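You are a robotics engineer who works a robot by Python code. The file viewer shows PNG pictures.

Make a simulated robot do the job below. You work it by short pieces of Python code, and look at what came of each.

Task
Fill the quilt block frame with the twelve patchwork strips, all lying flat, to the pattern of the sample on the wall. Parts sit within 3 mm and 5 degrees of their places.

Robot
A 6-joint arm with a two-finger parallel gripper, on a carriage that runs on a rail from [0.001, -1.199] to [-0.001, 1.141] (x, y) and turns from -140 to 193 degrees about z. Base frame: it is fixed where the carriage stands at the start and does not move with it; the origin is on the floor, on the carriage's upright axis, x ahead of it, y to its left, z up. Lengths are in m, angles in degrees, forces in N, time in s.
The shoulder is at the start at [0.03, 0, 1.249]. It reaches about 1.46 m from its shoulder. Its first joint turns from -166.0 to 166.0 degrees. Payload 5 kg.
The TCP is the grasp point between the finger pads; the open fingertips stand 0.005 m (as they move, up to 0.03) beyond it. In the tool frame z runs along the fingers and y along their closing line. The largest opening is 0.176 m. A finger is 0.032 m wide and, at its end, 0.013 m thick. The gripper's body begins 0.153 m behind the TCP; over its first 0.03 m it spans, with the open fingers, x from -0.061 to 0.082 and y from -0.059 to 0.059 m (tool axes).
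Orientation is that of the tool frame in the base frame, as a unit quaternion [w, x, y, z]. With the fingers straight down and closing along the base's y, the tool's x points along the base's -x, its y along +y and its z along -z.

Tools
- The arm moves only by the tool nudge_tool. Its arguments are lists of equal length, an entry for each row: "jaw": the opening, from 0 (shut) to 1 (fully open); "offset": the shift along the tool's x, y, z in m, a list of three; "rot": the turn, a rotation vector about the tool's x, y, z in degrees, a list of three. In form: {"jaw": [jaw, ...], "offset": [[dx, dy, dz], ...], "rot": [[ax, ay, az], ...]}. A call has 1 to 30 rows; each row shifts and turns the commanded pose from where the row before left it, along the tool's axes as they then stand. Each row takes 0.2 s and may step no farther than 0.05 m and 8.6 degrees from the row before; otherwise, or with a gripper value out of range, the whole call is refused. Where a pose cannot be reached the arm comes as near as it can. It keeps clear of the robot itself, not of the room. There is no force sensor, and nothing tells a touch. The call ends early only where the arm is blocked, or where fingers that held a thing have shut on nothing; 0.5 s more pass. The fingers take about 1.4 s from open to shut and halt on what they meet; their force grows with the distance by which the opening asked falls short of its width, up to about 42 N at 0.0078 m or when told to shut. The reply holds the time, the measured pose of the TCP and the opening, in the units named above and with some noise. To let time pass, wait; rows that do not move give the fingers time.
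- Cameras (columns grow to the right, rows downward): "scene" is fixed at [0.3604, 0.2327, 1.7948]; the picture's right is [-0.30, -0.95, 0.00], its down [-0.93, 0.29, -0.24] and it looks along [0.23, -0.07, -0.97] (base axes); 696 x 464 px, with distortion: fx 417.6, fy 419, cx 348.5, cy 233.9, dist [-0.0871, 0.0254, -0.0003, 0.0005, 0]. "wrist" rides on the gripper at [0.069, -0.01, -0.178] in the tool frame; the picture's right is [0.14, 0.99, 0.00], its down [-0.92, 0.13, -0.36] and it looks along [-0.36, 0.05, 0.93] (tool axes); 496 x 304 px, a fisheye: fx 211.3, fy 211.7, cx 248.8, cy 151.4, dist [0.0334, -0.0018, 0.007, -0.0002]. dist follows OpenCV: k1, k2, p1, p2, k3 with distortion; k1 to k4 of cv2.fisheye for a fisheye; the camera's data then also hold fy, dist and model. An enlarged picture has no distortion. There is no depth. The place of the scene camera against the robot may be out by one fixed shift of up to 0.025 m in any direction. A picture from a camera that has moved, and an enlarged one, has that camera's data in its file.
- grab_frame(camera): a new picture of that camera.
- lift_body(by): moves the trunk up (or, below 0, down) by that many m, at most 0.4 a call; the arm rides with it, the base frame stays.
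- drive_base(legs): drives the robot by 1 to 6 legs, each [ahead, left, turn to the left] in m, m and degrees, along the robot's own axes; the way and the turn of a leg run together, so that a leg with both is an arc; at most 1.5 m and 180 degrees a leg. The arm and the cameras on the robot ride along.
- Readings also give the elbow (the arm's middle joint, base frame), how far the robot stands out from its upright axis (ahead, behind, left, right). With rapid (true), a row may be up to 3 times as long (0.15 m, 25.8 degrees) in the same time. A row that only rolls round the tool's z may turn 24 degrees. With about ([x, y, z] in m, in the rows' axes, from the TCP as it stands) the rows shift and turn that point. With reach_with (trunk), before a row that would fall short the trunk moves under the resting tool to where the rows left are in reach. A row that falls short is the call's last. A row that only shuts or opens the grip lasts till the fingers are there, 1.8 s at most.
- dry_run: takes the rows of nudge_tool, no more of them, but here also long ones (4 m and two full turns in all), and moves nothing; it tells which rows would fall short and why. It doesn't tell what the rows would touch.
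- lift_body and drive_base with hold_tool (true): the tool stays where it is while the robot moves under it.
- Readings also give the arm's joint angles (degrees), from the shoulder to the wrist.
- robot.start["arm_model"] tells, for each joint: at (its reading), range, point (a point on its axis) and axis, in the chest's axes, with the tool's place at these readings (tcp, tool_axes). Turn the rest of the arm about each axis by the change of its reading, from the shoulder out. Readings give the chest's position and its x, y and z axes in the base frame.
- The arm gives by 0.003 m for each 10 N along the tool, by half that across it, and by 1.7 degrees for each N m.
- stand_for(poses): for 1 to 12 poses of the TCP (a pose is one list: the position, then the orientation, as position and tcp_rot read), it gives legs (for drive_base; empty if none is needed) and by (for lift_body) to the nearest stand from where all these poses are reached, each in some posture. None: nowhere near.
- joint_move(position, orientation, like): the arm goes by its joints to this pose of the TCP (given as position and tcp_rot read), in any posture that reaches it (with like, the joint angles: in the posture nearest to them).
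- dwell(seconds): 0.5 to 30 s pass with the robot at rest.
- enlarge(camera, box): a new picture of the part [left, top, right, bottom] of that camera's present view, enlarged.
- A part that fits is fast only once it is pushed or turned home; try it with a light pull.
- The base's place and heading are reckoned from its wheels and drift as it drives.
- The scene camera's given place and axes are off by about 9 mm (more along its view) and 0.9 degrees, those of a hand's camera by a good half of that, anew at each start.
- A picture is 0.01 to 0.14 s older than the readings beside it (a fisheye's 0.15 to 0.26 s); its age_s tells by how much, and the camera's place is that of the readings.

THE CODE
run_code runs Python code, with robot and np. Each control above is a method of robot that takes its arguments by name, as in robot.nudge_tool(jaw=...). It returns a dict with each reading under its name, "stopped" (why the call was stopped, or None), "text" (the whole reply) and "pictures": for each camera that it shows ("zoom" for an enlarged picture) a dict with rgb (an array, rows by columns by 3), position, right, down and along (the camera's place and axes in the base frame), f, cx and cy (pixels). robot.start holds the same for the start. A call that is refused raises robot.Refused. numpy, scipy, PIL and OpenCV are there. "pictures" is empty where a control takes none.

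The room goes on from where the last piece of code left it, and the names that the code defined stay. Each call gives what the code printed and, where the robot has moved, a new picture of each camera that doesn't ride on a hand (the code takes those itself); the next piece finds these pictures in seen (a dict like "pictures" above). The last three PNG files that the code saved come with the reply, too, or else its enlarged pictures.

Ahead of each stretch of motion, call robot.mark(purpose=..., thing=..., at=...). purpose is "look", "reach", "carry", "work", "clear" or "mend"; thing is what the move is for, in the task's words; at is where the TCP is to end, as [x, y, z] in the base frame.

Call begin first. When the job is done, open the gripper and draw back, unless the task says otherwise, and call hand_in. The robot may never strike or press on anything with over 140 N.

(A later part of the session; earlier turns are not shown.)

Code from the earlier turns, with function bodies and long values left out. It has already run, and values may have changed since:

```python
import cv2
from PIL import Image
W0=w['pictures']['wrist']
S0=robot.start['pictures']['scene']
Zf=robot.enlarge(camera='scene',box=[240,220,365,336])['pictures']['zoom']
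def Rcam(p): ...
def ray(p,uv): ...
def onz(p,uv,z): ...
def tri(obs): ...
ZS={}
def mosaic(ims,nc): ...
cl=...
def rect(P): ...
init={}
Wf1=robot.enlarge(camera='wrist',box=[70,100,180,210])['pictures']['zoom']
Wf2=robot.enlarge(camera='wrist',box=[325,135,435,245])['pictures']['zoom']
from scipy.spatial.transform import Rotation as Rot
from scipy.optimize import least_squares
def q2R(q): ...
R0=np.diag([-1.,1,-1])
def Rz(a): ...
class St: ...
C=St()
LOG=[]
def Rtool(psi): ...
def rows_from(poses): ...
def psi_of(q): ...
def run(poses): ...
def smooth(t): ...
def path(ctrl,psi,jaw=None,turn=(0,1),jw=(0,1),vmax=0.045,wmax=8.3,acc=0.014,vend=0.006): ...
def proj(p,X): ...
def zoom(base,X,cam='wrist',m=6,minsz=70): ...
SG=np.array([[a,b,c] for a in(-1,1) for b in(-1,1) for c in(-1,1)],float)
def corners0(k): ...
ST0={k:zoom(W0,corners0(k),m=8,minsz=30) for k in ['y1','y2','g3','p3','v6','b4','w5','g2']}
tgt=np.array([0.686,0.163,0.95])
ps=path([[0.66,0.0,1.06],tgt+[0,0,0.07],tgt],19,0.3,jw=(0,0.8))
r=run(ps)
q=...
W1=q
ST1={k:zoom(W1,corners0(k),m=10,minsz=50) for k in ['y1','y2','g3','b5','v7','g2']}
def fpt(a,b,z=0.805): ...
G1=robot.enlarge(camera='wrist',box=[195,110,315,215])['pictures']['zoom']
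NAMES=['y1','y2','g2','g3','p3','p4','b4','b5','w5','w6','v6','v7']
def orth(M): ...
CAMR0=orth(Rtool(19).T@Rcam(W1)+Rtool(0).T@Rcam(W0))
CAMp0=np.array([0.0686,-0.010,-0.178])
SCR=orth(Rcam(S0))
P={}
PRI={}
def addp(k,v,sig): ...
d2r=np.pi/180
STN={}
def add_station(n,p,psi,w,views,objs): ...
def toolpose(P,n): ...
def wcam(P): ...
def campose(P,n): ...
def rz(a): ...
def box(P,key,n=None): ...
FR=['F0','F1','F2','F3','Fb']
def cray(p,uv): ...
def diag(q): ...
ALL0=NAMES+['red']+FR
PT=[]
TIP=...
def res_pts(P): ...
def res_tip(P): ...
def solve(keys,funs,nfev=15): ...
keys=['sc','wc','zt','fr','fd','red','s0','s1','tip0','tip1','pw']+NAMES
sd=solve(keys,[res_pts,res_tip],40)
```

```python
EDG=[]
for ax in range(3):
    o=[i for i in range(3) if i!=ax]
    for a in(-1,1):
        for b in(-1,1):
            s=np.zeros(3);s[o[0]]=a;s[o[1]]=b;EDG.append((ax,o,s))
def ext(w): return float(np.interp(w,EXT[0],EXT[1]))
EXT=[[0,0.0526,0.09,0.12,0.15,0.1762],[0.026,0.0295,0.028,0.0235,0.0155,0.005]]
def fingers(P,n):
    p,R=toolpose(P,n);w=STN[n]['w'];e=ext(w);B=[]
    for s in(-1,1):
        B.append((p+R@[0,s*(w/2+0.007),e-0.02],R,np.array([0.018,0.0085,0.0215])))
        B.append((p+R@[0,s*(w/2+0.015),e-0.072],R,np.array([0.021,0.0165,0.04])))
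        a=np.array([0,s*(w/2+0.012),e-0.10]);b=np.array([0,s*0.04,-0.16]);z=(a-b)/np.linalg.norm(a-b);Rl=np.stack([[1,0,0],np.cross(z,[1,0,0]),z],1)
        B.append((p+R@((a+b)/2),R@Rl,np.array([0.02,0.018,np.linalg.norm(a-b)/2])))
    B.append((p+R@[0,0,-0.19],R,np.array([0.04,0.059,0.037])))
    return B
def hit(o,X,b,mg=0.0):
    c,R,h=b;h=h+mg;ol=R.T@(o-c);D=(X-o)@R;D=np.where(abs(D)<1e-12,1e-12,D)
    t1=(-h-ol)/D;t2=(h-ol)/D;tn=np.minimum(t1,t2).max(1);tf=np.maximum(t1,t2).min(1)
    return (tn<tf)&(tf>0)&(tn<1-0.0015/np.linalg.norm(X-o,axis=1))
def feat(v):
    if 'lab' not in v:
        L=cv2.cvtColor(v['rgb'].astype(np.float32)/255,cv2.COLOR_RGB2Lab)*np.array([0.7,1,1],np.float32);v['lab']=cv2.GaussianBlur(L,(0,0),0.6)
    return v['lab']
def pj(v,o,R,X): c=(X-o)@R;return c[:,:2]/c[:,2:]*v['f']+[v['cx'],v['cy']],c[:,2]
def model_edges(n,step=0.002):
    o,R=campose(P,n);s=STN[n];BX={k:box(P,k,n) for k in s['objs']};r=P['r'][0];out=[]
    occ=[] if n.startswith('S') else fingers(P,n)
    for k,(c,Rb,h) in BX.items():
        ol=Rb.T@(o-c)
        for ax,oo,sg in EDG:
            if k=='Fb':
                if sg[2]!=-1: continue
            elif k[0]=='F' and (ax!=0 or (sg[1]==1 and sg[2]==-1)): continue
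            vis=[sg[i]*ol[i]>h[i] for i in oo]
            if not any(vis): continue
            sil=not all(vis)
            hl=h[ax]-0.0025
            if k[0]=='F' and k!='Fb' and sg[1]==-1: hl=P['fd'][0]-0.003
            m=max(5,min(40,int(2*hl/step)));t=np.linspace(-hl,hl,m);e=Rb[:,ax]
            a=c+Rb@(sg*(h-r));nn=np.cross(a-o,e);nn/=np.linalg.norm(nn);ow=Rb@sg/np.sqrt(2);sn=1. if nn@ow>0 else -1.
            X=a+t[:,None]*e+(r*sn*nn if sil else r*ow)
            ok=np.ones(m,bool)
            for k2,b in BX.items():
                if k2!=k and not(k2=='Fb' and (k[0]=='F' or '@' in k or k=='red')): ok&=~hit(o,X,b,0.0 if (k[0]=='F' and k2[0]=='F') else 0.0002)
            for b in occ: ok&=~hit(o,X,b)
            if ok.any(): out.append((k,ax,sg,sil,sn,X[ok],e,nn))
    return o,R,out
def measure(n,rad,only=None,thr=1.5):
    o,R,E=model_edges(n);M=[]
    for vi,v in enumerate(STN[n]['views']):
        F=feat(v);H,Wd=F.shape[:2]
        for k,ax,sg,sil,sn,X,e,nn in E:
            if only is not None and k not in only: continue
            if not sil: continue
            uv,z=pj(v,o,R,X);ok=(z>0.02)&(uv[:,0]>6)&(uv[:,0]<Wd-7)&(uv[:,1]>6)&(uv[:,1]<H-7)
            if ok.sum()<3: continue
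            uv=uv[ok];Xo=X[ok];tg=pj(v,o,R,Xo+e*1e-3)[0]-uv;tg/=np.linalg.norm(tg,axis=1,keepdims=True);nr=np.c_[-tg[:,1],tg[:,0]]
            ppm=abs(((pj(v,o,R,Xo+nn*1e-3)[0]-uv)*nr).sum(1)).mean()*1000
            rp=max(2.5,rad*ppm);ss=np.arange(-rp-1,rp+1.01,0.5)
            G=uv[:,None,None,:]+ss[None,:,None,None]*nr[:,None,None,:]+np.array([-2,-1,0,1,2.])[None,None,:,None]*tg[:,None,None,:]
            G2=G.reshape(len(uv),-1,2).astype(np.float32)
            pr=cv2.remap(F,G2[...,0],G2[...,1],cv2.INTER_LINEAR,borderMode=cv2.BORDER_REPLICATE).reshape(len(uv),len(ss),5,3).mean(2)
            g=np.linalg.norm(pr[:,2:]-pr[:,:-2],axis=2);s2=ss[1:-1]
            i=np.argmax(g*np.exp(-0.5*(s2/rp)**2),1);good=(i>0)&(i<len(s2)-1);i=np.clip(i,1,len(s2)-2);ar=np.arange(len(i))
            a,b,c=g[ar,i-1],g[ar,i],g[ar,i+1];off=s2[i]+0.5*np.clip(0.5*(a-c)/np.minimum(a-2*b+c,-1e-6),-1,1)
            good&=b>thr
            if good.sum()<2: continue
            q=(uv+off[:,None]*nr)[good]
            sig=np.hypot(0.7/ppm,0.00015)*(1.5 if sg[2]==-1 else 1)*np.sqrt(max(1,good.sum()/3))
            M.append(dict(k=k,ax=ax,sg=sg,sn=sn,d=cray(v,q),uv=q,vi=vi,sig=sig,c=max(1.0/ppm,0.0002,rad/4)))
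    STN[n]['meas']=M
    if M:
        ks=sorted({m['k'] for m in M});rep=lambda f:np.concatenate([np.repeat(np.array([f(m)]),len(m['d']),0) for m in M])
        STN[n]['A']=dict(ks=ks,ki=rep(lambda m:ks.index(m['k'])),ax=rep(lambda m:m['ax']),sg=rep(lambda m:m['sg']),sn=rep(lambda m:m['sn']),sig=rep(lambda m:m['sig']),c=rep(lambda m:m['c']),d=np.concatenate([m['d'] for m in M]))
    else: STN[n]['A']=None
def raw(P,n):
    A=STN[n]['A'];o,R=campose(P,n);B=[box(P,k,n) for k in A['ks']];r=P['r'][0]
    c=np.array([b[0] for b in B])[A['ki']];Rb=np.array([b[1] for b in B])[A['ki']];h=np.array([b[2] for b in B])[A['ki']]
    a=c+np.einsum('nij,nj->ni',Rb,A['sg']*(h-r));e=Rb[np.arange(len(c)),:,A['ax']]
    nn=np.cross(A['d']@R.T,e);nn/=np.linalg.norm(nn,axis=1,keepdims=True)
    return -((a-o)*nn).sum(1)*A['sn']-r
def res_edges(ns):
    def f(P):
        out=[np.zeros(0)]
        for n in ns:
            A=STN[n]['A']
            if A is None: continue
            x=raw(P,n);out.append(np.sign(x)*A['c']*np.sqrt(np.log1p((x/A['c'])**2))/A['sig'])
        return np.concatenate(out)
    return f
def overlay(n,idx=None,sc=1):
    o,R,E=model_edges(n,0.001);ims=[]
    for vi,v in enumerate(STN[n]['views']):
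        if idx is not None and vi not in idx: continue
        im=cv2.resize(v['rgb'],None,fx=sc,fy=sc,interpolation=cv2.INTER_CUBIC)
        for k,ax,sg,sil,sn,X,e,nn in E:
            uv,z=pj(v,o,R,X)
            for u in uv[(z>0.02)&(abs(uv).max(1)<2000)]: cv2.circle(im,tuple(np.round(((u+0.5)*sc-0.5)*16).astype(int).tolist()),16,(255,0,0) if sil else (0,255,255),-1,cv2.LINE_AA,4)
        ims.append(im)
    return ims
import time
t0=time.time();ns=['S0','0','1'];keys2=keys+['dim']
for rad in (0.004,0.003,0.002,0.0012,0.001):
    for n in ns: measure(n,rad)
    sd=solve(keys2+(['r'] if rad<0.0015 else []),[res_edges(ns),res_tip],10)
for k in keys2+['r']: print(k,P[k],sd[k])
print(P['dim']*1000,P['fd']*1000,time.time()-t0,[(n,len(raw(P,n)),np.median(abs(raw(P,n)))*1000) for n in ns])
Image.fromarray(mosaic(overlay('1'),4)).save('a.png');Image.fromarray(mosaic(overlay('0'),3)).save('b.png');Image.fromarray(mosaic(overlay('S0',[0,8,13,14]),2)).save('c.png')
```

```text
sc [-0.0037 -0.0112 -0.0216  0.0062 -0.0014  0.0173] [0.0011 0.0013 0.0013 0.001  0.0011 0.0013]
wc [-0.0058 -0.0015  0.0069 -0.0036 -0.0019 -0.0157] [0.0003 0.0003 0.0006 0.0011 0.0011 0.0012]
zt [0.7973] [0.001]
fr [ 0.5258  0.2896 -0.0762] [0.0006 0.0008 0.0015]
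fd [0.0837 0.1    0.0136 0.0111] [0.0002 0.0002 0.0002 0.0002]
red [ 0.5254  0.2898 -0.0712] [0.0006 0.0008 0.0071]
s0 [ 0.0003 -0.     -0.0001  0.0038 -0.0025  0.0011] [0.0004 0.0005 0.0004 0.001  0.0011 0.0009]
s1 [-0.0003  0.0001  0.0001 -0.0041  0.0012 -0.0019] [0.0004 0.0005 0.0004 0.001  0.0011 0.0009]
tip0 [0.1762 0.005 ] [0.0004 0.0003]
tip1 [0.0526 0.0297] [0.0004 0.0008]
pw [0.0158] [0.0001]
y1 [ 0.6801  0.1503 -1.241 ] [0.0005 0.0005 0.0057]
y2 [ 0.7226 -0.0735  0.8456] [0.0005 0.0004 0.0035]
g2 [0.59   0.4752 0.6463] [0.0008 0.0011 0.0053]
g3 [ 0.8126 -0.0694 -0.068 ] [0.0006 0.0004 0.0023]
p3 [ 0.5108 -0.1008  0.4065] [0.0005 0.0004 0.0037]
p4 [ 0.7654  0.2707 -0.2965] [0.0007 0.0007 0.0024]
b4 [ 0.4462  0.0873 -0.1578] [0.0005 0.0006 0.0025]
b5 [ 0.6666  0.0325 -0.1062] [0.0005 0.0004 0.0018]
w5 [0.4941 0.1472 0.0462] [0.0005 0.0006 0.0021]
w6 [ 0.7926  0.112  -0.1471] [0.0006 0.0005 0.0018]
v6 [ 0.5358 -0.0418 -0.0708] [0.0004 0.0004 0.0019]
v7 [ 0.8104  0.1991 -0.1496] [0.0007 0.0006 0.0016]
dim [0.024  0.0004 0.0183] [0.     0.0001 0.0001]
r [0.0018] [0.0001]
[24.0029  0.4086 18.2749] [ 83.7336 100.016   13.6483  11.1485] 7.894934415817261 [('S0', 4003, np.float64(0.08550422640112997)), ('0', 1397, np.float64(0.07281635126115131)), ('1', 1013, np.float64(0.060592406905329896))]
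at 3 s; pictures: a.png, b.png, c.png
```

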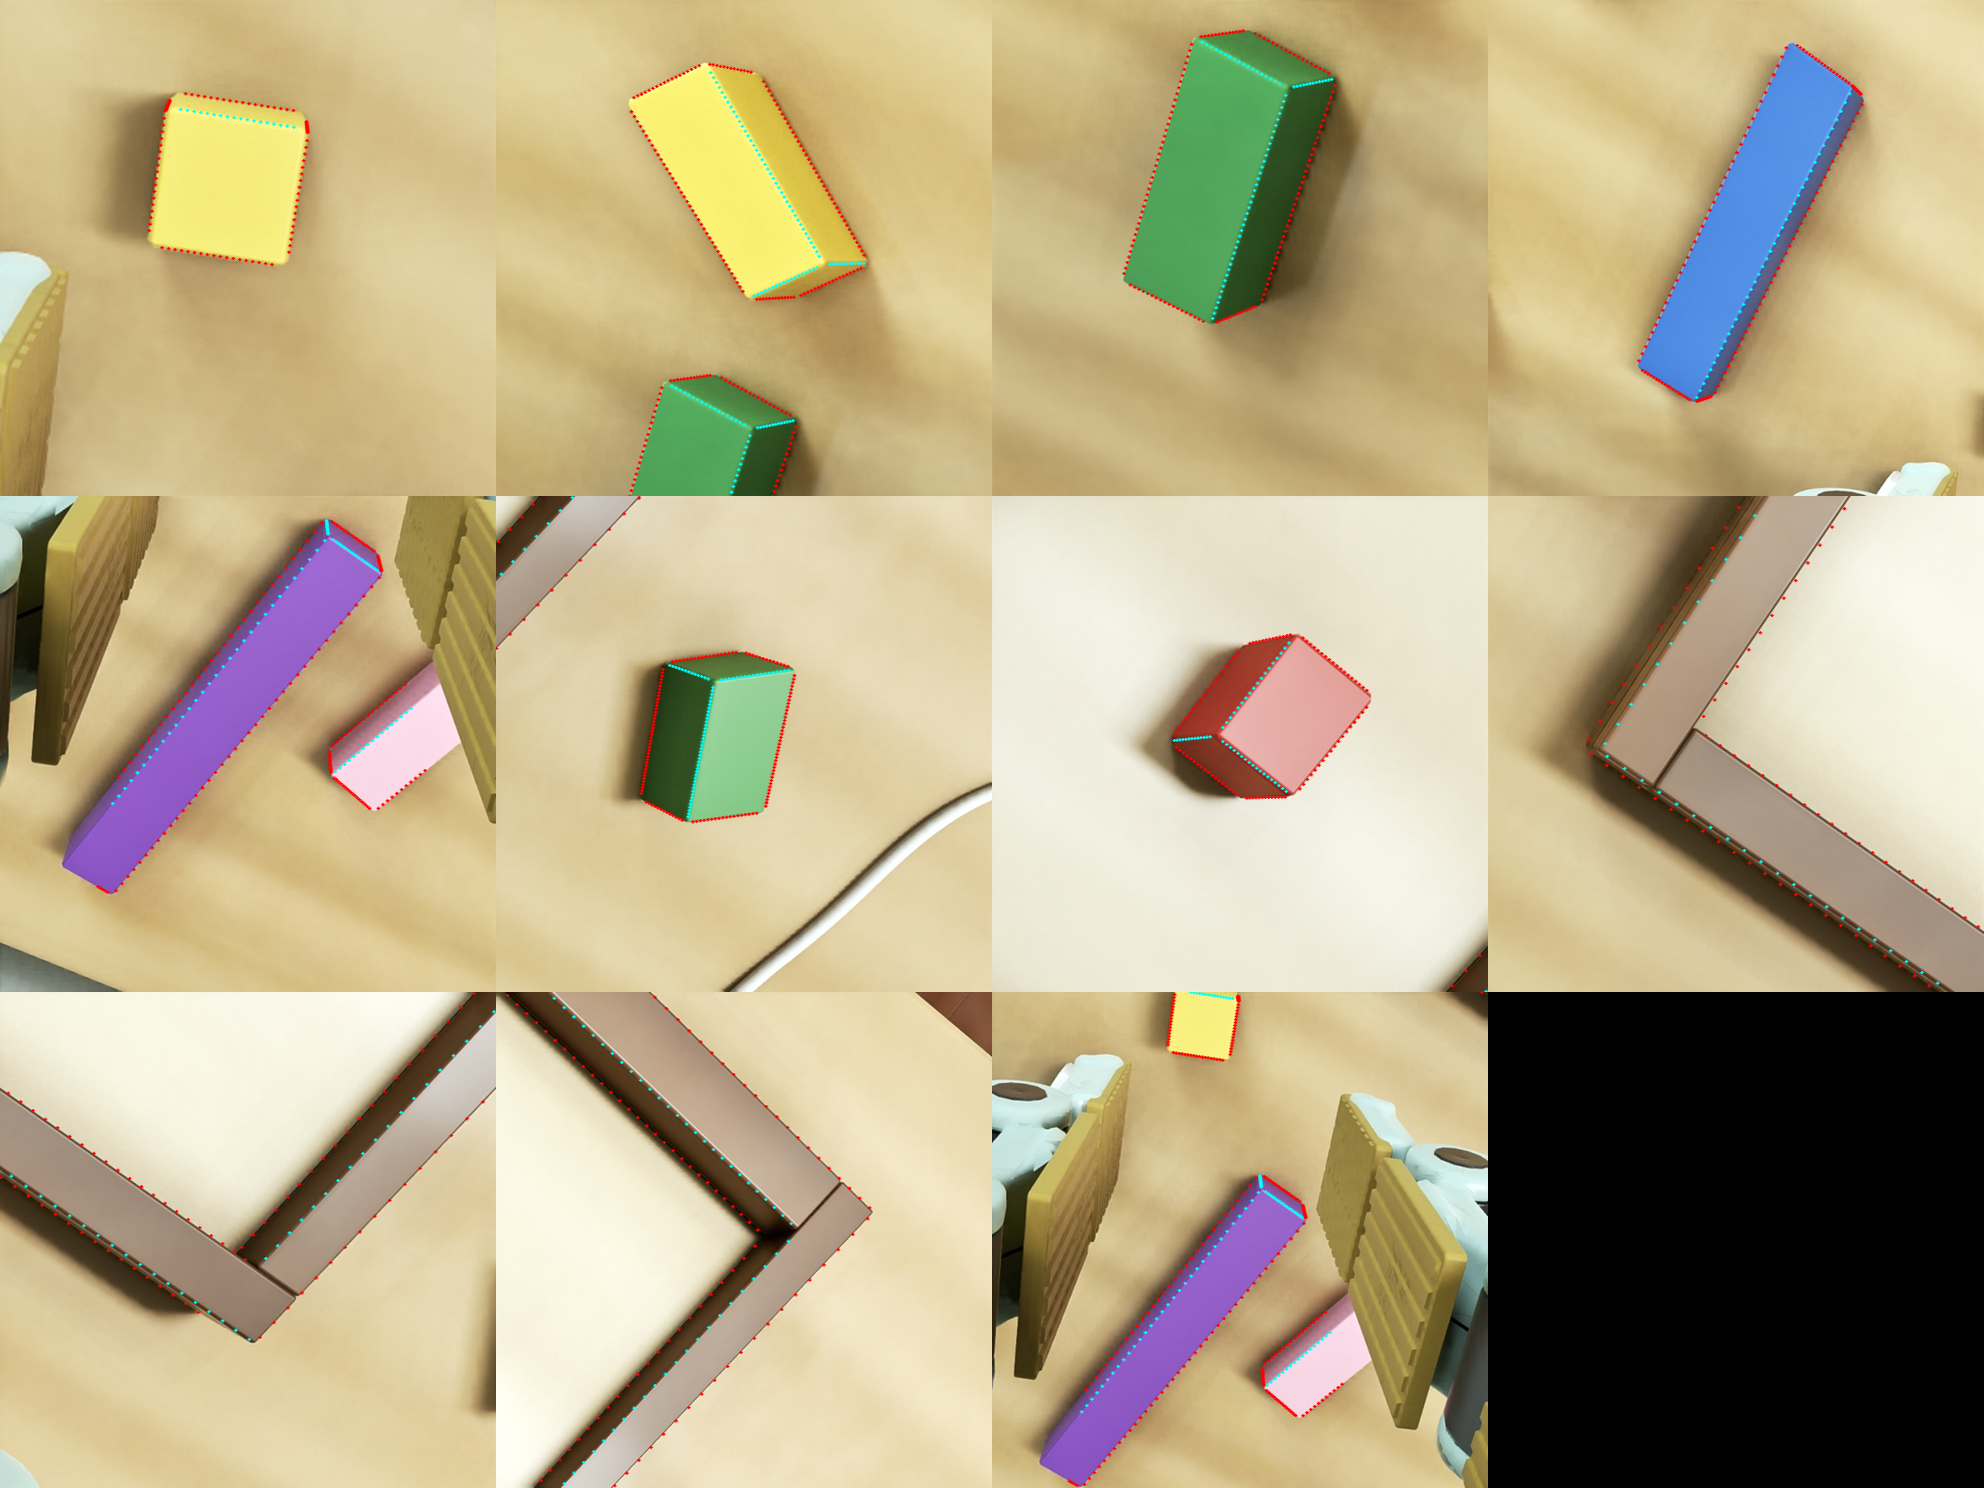

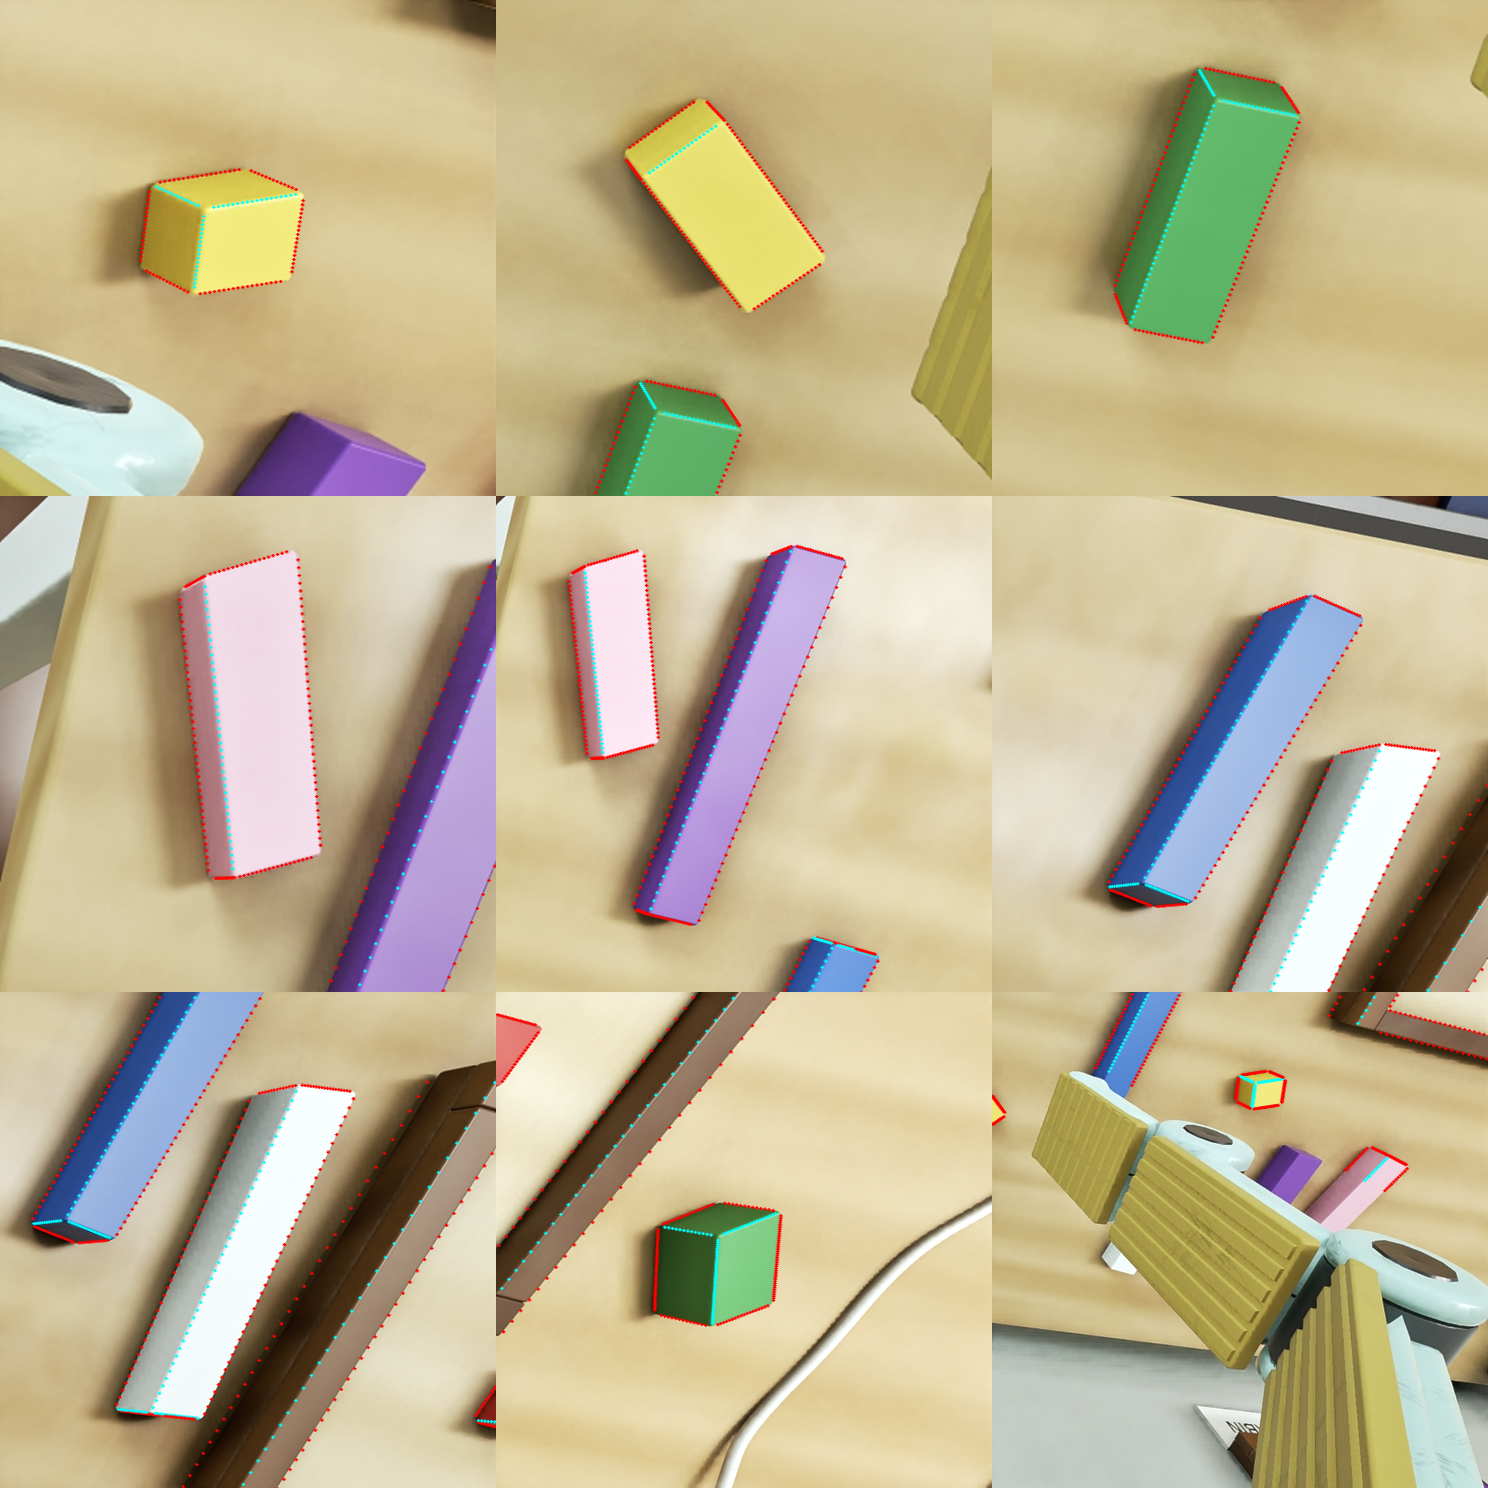

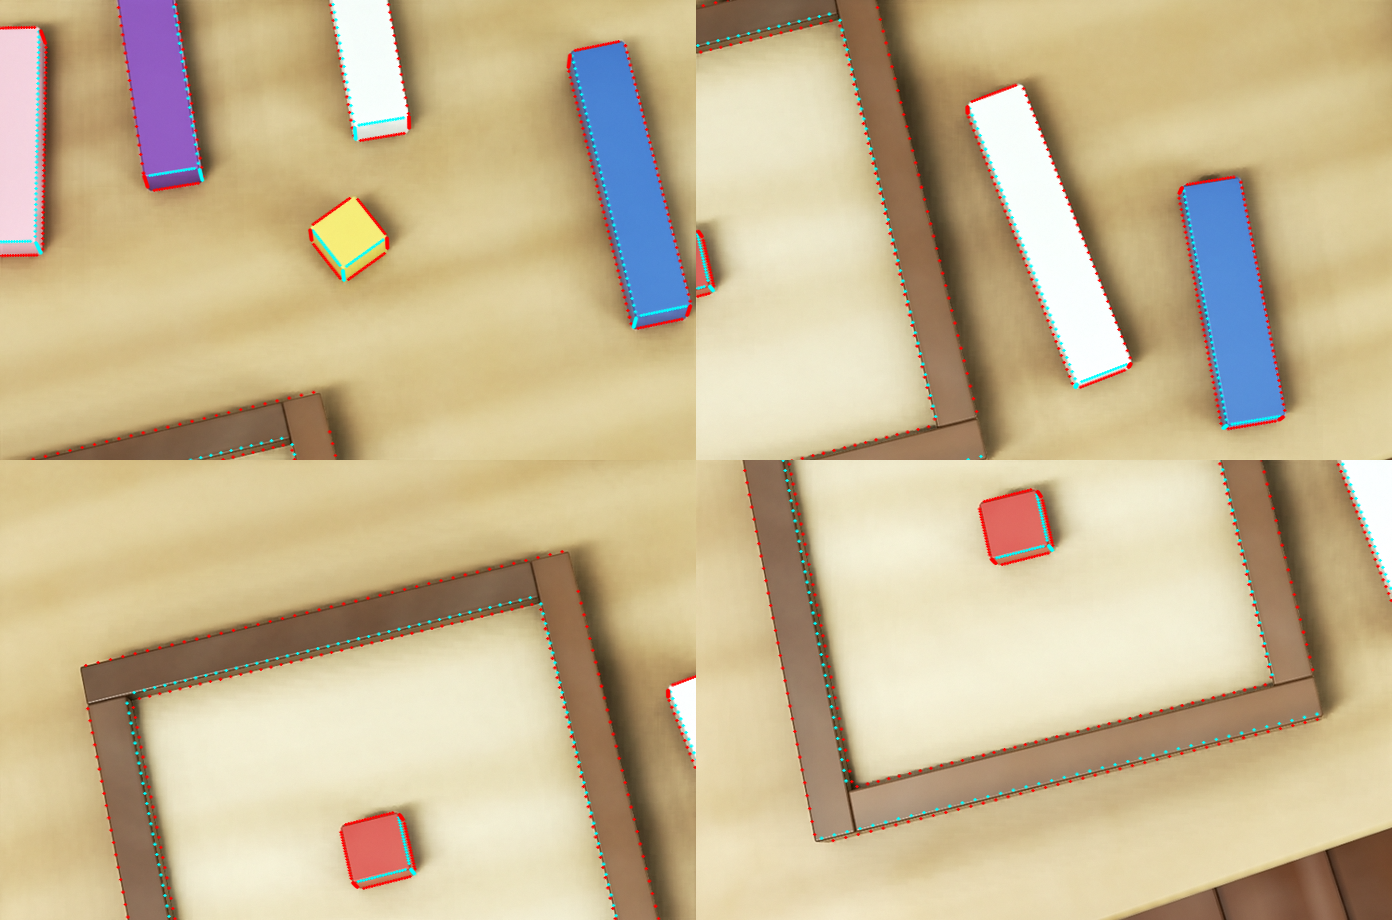

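```python
import inspect
addp('r',[0.0012,0.0006],[.0003,.0002]);addp('rd',[0,0],[.001,.001])
def rad_of(P,k): return P['r'][1] if k[0]=='F' else P['r'][0]
_box=box
def box(P,key,n=None):
    c,R,h=_box(P,key,n)
    if key=='red': d=P['rd'];return c+[0,0,d[1]/2],R,h+np.array([d[0],d[0],d[1]])/2
    return c,R,h
def model_edges(n,step=0.002):
    o,R=campose(P,n);s=STN[n];BX={k:box(P,k,n) for k in s['objs']};out=[]
    occ=[] if n.startswith('S') else fingers(P,n)
    for k,(c,Rb,h) in BX.items():
        ol=Rb.T@(o-c);r=rad_of(P,k)
        if k=='Fb': continue
        for ax,oo,sg in EDG:
            if k[0]=='F' and (ax!=0 or (sg[1]==1 and sg[2]==-1)): continue
            vis=[sg[i]*ol[i]>h[i] for i in oo]
            if not any(vis): continue
            sil=not all(vis)
            hl=h[ax]-0.0025
            if k[0]=='F' and sg[1]==-1: hl=P['fd'][0]-0.003
            m=max(5,min(60,int(2*hl/step)));t=np.linspace(-hl,hl,m);e=Rb[:,ax]
            a=c+Rb@(sg*(h-r));nn=np.cross(a-o,e);nn/=np.linalg.norm(nn);ow=Rb@sg/np.sqrt(2);sn=1. if nn@ow>0 else -1.
            X=a+t[:,None]*e+(r*sn*nn if sil else r*ow)
            ok=np.ones(m,bool)
            for k2,b in BX.items():
                if k2!=k and not(k2=='Fb' and (k[0]=='F' or '@' in k or k=='red')): ok&=~hit(o,X,b,0.0 if (k[0]=='F' and k2[0]=='F') else 0.0002)
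            for b in occ: ok&=~hit(o,X,b)
            if ok.any(): out.append((k,ax,sg,sil,sn,X[ok],e,nn))
    return o,R,out
def raw(P,n):
    A=STN[n]['A'];o,R=campose(P,n);B=[box(P,k,n) for k in A['ks']];r=np.array([rad_of(P,k) for k in A['ks']])[A['ki']]
    c=np.array([b[0] for b in B])[A['ki']];Rb=np.array([b[1] for b in B])[A['ki']];h=np.array([b[2] for b in B])[A['ki']]
    a=c+np.einsum('nij,nj->ni',Rb,A['sg']*(h-r[:,None]));e=Rb[np.arange(len(c)),:,A['ax']]
    nn=np.cross(A['d']@R.T,e);nn/=np.linalg.norm(nn,axis=1,keepdims=True)
    return -((a-o)*nn).sum(1)*A['sn']-r
addp('fd',[0.085,0.101,0.012,0.010],[.003,.003,.004,.004]);P['fr'][2]=-0.072
keys2=keys+['dim','r','rd']
for rad in (0.003,0.003,0.002,0.002,0.0012,0.001):
    for n in ns: measure(n,rad)
    sd=solve(keys2,[res_edges(ns),res_tip],10)
def show(ks,sd):
    for k in ks: print(k,(P[k]*1000).round(2),(sd[k]*1000).round(2))
show([k for k in keys2 if k not in NAMES[1:]],sd)
print([(n,len(raw(P,n)),np.median(abs(raw(P,n)))*1000) for n in ns])
Image.fromarray(mosaic(overlay('1',[6,7,8,9],2),2)).save('a.png');Image.fromarray(mosaic(overlay('S0',[13,14],2),1)).save('c.png')
```

```text
sc [ -2.89 -11.37 -21.36   5.34  -1.33  17.14] [1.14 1.26 1.32 0.97 1.08 1.31]
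wc [ -5.82  -1.5    6.92  -3.38  -1.89 -15.81] [0.29 0.27 0.58 1.12 1.12 1.22]
zt [797.43] [0.97]
fr [525.59 289.63 -77.94] [0.61 0.76 1.5 ]
fd [ 83.98 100.05  13.88  10.1 ] [0.17 0.19 0.21 0.26]
red [525.35 289.69 -74.46] [0.61 0.76 7.3 ]
s0 [ 0.28 -0.04 -0.09  3.77 -2.91  1.15] [0.44 0.49 0.38 1.   1.07 0.92]
s1 [-0.26  0.09  0.11 -4.24  1.53 -1.91] [0.44 0.49 0.38 1.02 1.06 0.93]
tip0 [176.22   4.98] [0.39 0.3 ]
tip1 [52.65 29.74] [0.35 0.79]
pw [15.8] [0.12]
y1 [  680.08   150.29 -1241.92] [0.5  0.54 5.59]
dim [23.99  0.35 18.2 ] [0.05 0.06 0.13]
r [1.79 0.61] [0.11 0.18]
rd [-0.18  0.05] [0.08 0.25]
[('S0', 5003, np.float64(0.07396748650111097)), ('0', 1579, np.float64(0.06442425659246255)), ('1', 1182, np.float64(0.06157265352365422))]
at 3 s; pictures: a.png, c.png
```

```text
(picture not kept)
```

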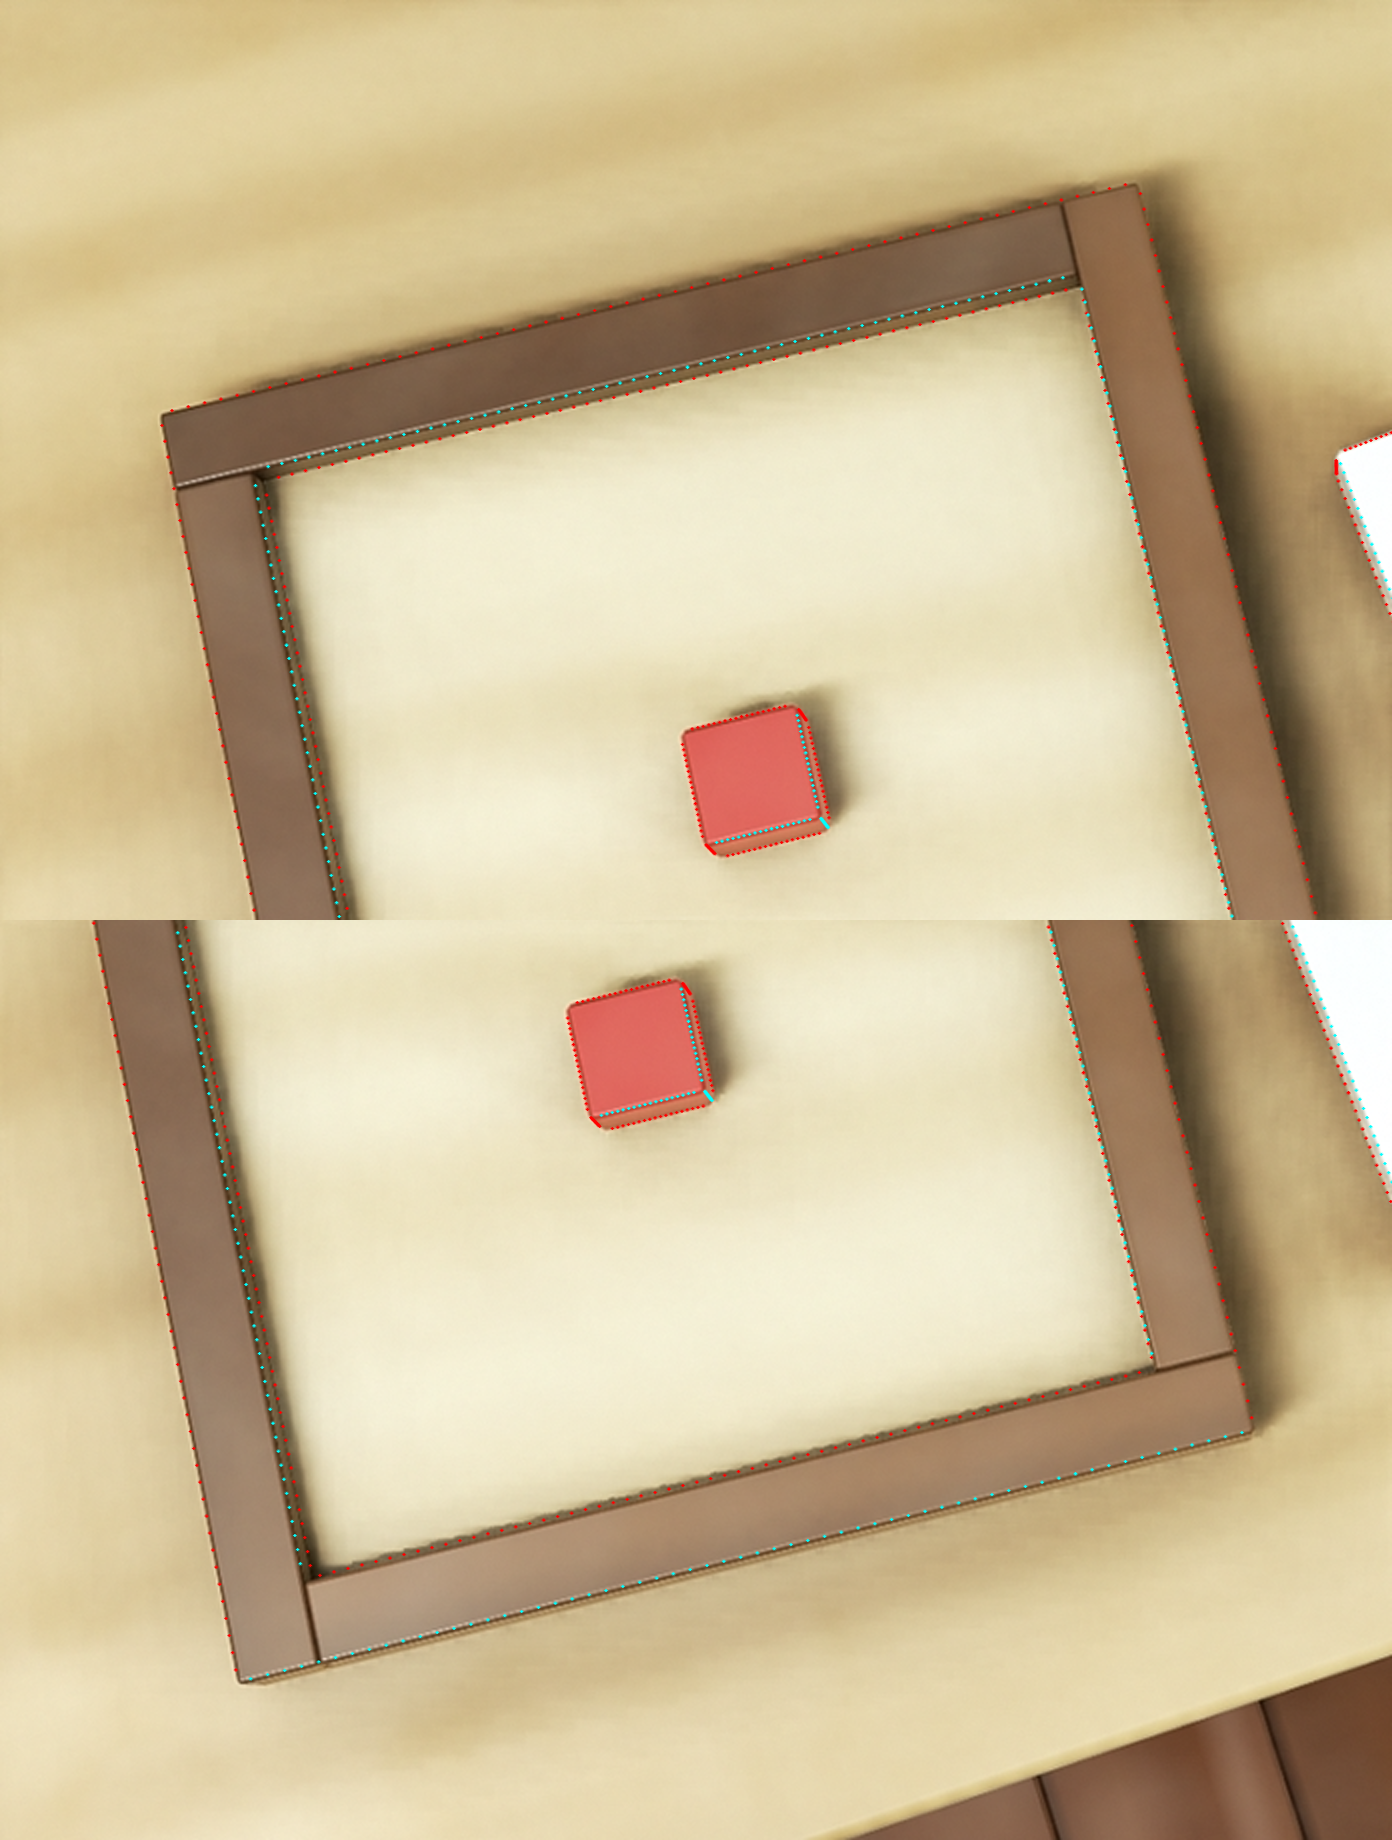

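```python
r=robot.dwell(seconds=0.5);print(r['text'])
W1b=robot.grab_frame(camera='wrist')['pictures']['wrist'];print(W1b['position'],W1b['right'],W1b['along'],W1b['age_s'])
G1b=robot.enlarge(camera='wrist',box=[195,110,315,215])['pictures']['zoom']
a=cv2.cvtColor(G1['rgb'],cv2.COLOR_RGB2GRAY).astype(np.float32);b=cv2.cvtColor(G1b['rgb'],cv2.COLOR_RGB2GRAY).astype(np.float32)
for sl in [np.s_[0:100,150:280],np.s_[160:300,200:320],np.s_[80:200,320:440]]:
    print(cv2.findTransformECC(a[sl],b[sl],np.eye(2,3,dtype=np.float32),cv2.MOTION_TRANSLATION)[1][:,2])
addp('in',[0,0,0,0],[.01,.01,.01,.01])
def raw(P,n):
    A=STN[n]['A'];o,R=campose(P,n);B=[box(P,k,n) for k in A['ks']];r=np.array([rad_of(P,k) for k in A['ks']])[A['ki']]
    c=np.array([b[0] for b in B])[A['ki']];Rb=np.array([b[1] for b in B])[A['ki']];h=np.array([b[2] for b in B])[A['ki']]
    a=c+np.einsum('nij,nj->ni',Rb,A['sg']*(h-r[:,None]));e=Rb[np.arange(len(c)),:,A['ax']]
    q=P['in'][:2] if n[0]=='S' else P['in'][2:]
    d=A['d']*[1+q[0],1+q[1],1]
    nn=np.cross(d@R.T,e);nn/=np.linalg.norm(nn,axis=1,keepdims=True)
    return -((a-o)*nn).sum(1)*A['sn']-r
print('cost',(res_edges(ns)(P)**2).sum())
Psave={k:v.copy() for k,v in P.items()}
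for rad in (0.0012,0.001):
    for n in ns: measure(n,rad)
    sd=solve(keys2+['in'],[res_edges(ns),res_tip],10)
show([k for k in keys2+['in'] if k not in NAMES[1:]],sd);print('cost',(res_edges(ns)(P)**2).sum())
for n in ns:
    A=STN[n]['A'];x=raw(P,n)*1000
    print(n,'top',np.median(x[A['sg'][:,2]==1]),'bot',np.median(x[A['sg'][:,2]==-1]),'vert',np.median(x[A['sg'][:,2]==0]))
```

```text
time: 3.6
position: [0.6853, 0.162, 0.9491]
tcp_rot: [-0.001, -0.164, 0.986, 0.0]
grip_width: 0.0523
joint angles: [-13.9, 41.6, 0.0, 117.3, 0.2, 21.3, -5.2]
elbow: [0.4821, 0.1132, 1.7016]
trunk travel left (down, up): [-0.216, 0.134]
robot x, y, heading: [-0.0001, 0.0016, 0.2]
stands out: [0.751, 0.247, 1.372, 1.429]
chest position: [-0.0003, 0.0, 1.2489]
chest axes: [[1.0, 0.0, 0.0], [0.0, 1.0, 0.0], [0.0, 0.0, 1.0]]
[0.6235 0.131  1.127 ] [-0.4511  0.8924  0.0004] [ 0.3233  0.1638 -0.9321] 0.24
[-1.3399 -2.656 ]
[-1.2235 -2.6305]
[-0.0932 -0.0135]
cost 160.89910549033021
sc [ -1.05  -8.31 -18.56   3.91   2.3   17.61] [2.74 1.91 5.39 1.73 1.73 1.4 ]
wc [ -5.89  -1.24   6.87  -2.8   -3.03 -15.72] [0.37 0.3  0.58 1.69 1.21 1.26]
zt [798.12] [1.48]
fr [525.72 289.39 -78.39] [0.77 0.77 1.6 ]
fd [83.7  99.85 13.89  9.99] [0.18 0.21 0.22 0.27]
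red [525.38 289.54 -76.39] [0.76 0.77 7.57]
s0 [ 0.33  0.06  0.26  3.32 -2.6   1.11] [0.45 0.49 0.41 1.   1.08 0.93]
s1 [-0.32 -0.01 -0.24 -3.73  1.4  -1.99] [0.45 0.49 0.41 1.02 1.06 0.94]
tip0 [176.22   4.98] [0.39 0.3 ]
tip1 [52.66 29.76] [0.35 0.79]
pw [15.81] [0.12]
y1 [  679.8    150.05 -1242.81] [0.76 0.57 5.6 ]
dim [23.97  0.35 18.19] [0.05 0.06 0.13]
r [1.82 0.64] [0.11 0.18]
rd [-0.15 -0.15] [0.08 0.25]
in [-3.22 -1.89  2.54  0.78] [5.62 5.9  3.32 3.62]
cost 176.12187559217608
S0 top 0.02899853366025349 bot 0.029310905148873447 vert 0.00014929167494923644
0 top -0.0021906289162968665 bot 0.03308377140253858 vert -0.03707238000462084
1 top -0.0051083283848821995 bot -0.006016210277907464 vert -0.014179964385480992
at 4 s; pictures: scene, 059_zoom.png
```

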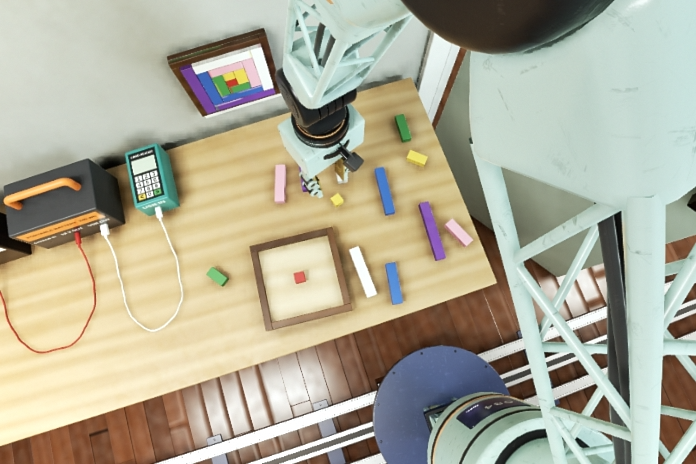

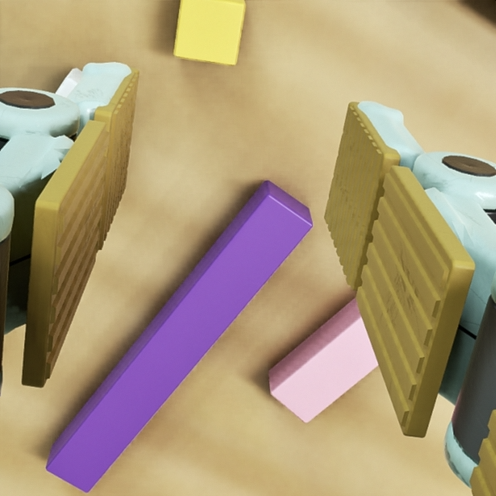

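```python
prev=G1b
for i in range(2):
    r=robot.dwell(seconds=0.5);print(r['position'],r['tcp_rot'],r['joint angles'],r['grip_width'])
    W1b=robot.grab_frame(camera='wrist')['pictures']['wrist'];print(W1b['position'],W1b['right'],W1b['along'],W1b['age_s'])
    g=robot.enlarge(camera='wrist',box=[195,110,315,215])['pictures']['zoom']
    a=cv2.cvtColor(prev['rgb'],cv2.COLOR_RGB2GRAY).astype(np.float32);b=cv2.cvtColor(g['rgb'],cv2.COLOR_RGB2GRAY).astype(np.float32)
    print([cv2.findTransformECC(a[sl],b[sl],np.eye(2,3,dtype=np.float32),cv2.MOTION_TRANSLATION)[1][:,2] for sl in [np.s_[0:100,150:280],np.s_[160:300,200:320],np.s_[80:200,320:440]]])
    prev=g
Image.fromarray(np.zeros((4,4,3),np.uint8)).save('a.png')
```

```text
[0.6853, 0.162, 0.9491] [-0.001, -0.164, 0.986, 0.0] [-13.9, 41.6, 0.0, 117.2, 0.3, 21.3, -5.2] 0.0523
[0.6235 0.1309 1.127 ] [-0.4511  0.8924  0.0005] [ 0.3232  0.1638 -0.9321] 0.215
[array([-0.0117,  0.1167], dtype=float32), array([-0.0469,  0.0257], dtype=float32), array([ 0.0089, -0.0032], dtype=float32)]
[0.6853, 0.162, 0.9491] [-0.001, -0.164, 0.986, 0.0] [-13.9, 41.6, 0.0, 117.2, 0.2, 21.3, -5.2] 0.0523
[0.6235 0.1309 1.127 ] [-0.4511  0.8924  0.0005] [ 0.3231  0.1638 -0.9321] 0.224
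[array([-0.0114,  0.0436], dtype=float32), array([-0.0379,  0.0532], dtype=float32), array([-0.0231,  0.0165], dtype=float32)]
at 5 s; pictures: scene
```

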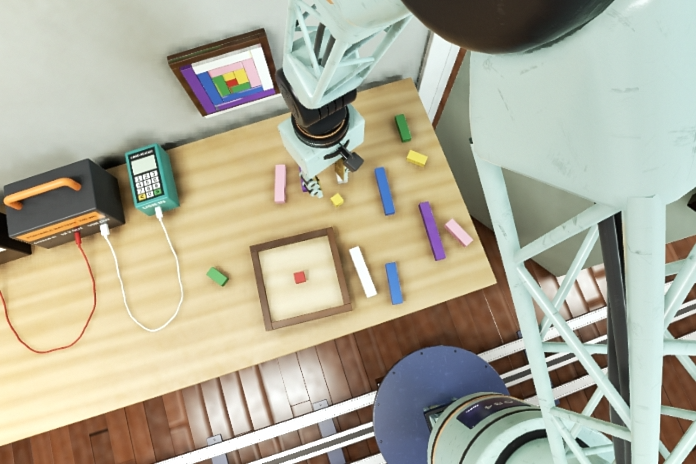

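```python
CAMR0=orth(Rtool(19).T@Rcam(W1b)+Rtool(0).T@Rcam(W0)); CAMp0=np.array([0.069,-0.010,-0.1777])
def tool_from_pic(W):
    R=orth(Rcam(W))@CAMR0.T; return W['position']-R@CAMp0,R
def add_station(n,W,w,views,objs):
    p,R=tool_from_pic(W)
    STN[n]=dict(p=p,R=R,cmd=C.p.copy(),psi=C.psi,w=w,views=[v for v in views if v is not None],objs=list(objs),meas=None,W=W)
    addp('s'+n,[0]*6,[.0003]*3+[.04*d2r]*3)
def toolpose(P,n):
    s=STN[n];d=P['s'+n];return s['p']+d[:3],Rot.from_rotvec(d[3:]).as_matrix()@s['R']
def fixed(W):
    p,R=tool_from_pic(W);cp,cR=wcam(P);M=R@cR;V=dict(W);V.update(position=p+R@cp,right=M[:,0],down=M[:,1],along=M[:,2]);return V
def corners(k,n=None): c,R,h=box(P,k,n);return (SG*h)@R.T+c
def fpt(a,b,z=0.82): return rz(P['fr'][2])@np.array([a,b,0])+[P['fr'][0],P['fr'][1],z]
Wx=fixed(W1b)
V=[zoom(Wx,corners(k),m=5,minsz=50) for k in ['y1','y2','g3','b5','v7','g2','red']]
V+=[zoom(Wx,[fpt(.08,-.08)],minsz=70),zoom(Wx,[fpt(.08,.08)],minsz=60),zoom(Wx,[fpt(-.08,.08)],minsz=50),g]
v0=STN['0']['views']
add_station('0',W0,0.1762,v0,ALL0);add_station('1',W1b,0.0526,V,ALL0)
P['in'][:]=0
for rad in (0.003,0.002,0.0012,0.001):
    for n in ns: measure(n,rad)
    sd=solve(keys2,[res_edges(ns),res_tip],10)
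show([k for k in keys2 if k not in NAMES[1:]],sd);print('cost',(res_edges(ns)(P)**2).sum(),[(n,len(raw(P,n)),np.median(abs(raw(P,n)))*1000) for n in ns],res_tip(P))
Image.fromarray(mosaic(overlay('1',[0,6,7,8,9,10]),3)).save('a.png')
```

```text
sc [ -3.62 -11.13 -20.28   5.13  -1.16  15.31] [1.01 1.13 0.99 0.95 1.05 0.95]
wc [ -5.72  -2.68   6.93  -5.25   2.68 -16.37] [0.25 0.19 0.57 0.76 0.67 0.93]
zt [797.3] [0.77]
fr [524.58 289.74 -76.21] [0.43 0.49 1.18]
fd [ 84.06 100.16  13.89  10.08] [0.12 0.14 0.21 0.26]
red [524.34 289.81 -72.98] [0.43 0.49 7.27]
s0 [ 0.04 -0.05 -0.19 -0.13 -0.32  0.08] [0.28 0.29 0.24 0.53 0.6  0.49]
s1 [-0.04  0.07  0.2   0.1   0.33 -0.16] [0.28 0.29 0.24 0.55 0.59 0.5 ]
tip0 [176.22   4.98] [0.39 0.3 ]
tip1 [52.61 29.59] [0.35 0.78]
pw [15.8] [0.12]
y1 [  679.49   150.54 -1241.04] [0.37 0.36 5.55]
dim [24.02  0.34 18.19] [0.03 0.06 0.13]
r [1.79 0.61] [0.11 0.18]
rd [-0.17  0.09] [0.08 0.25]
cost 158.84642574676434 [('S0', 5003, np.float64(0.07540352992290236)), ('0', 1580, np.float64(0.06609238092189496)), ('1', 1202, np.float64(0.055443873182796755))] [-0.3789  0.5332  0.0516  0.2265  0.5103 -0.5525 -0.6724 -0.3584  0.2512 -0.3174  0.1635  0.6336 -0.0313 -0.261 ]
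at 5 s; pictures: a.png
```

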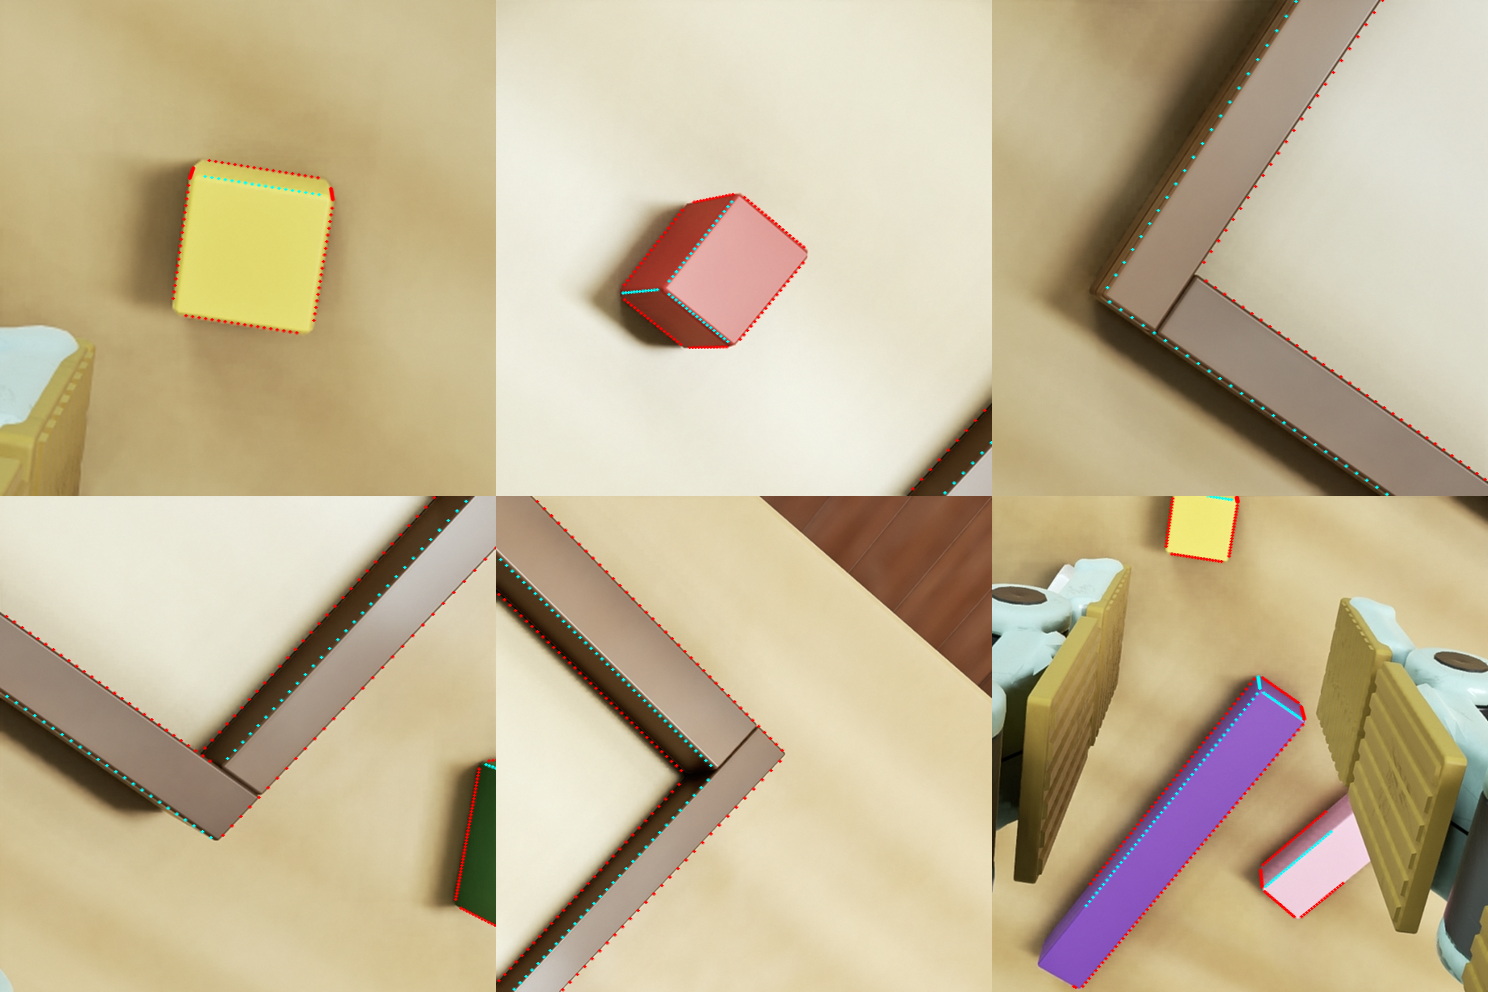

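```python
WMAX=0.1762
def length(k): return int(k[1])*P['dim'][0]-P['dim'][1]
def settle():
    C.r=robot.dwell(seconds=0.5);W=robot.grab_frame(camera='wrist')['pictures']['wrist'];p,R=tool_from_pic(W)
    print('true-cmd mm',((p-C.p)*1000).round(2),'rot deg',Rot.from_matrix(R@Rtool(C.psi).T).as_rotvec(degrees=True).round(2),'w',C.r['grip_width']);return W
def grip(wd,n=1): return run([(C.p.copy(),C.psi,wd/WMAX)]*n)
psi=np.degrees(P['y1'][2])+90
g=np.array([P['y1'][0],P['y1'][1],P['zt'][0]+0.0055+0.0295])-0.005*Rtool(psi)[:,0]
robot.mark(purpose='reach',thing='small yellow strip',at=g.tolist())
run(path([g+[0,0,0.06],g+[0,0,0.03],g],psi,0.04/WMAX,vmax=0.035,acc=0.01,vend=0.004))
W=settle();Wx=fixed(W)
def tippts(W,w):
    p,R=tool_from_pic(W);return [np.array([p+R@[sx*0.016,s*w/2,ext(w)] for sx in(-1,1)]) for s in(-1,1)]
V=[zoom(Wx,np.vstack(tippts(W,0.04)),m=6,minsz=50),zoom(Wx,corners('b5'),m=5),zoom(Wx,corners('red'),minsz=50),zoom(Wx,[fpt(.08,-.08)],minsz=70),zoom(Wx,corners('y2'),minsz=50)]
add_station('2',W,C.r['grip_width'],V,ALL0)
Image.fromarray(mosaic(overlay('2'),3)).save('a.png');Image.fromarray(V[0]['rgb']).resize((992,992),Image.LANCZOS).save('b.png')
```

```text
t 6.5 cmd [0.6842 0.1522 0.8323] 18.89 0.227 | err mm [-0.6185  0.2382 -0.9004] psi 19.0 w 0.0402 stopped None
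true-cmd mm [-1.45  0.2  -1.11] rot deg [-0.28 -0.22  0.1 ] w 0.0402
at 7 s; pictures: scene, a.png, b.png
```

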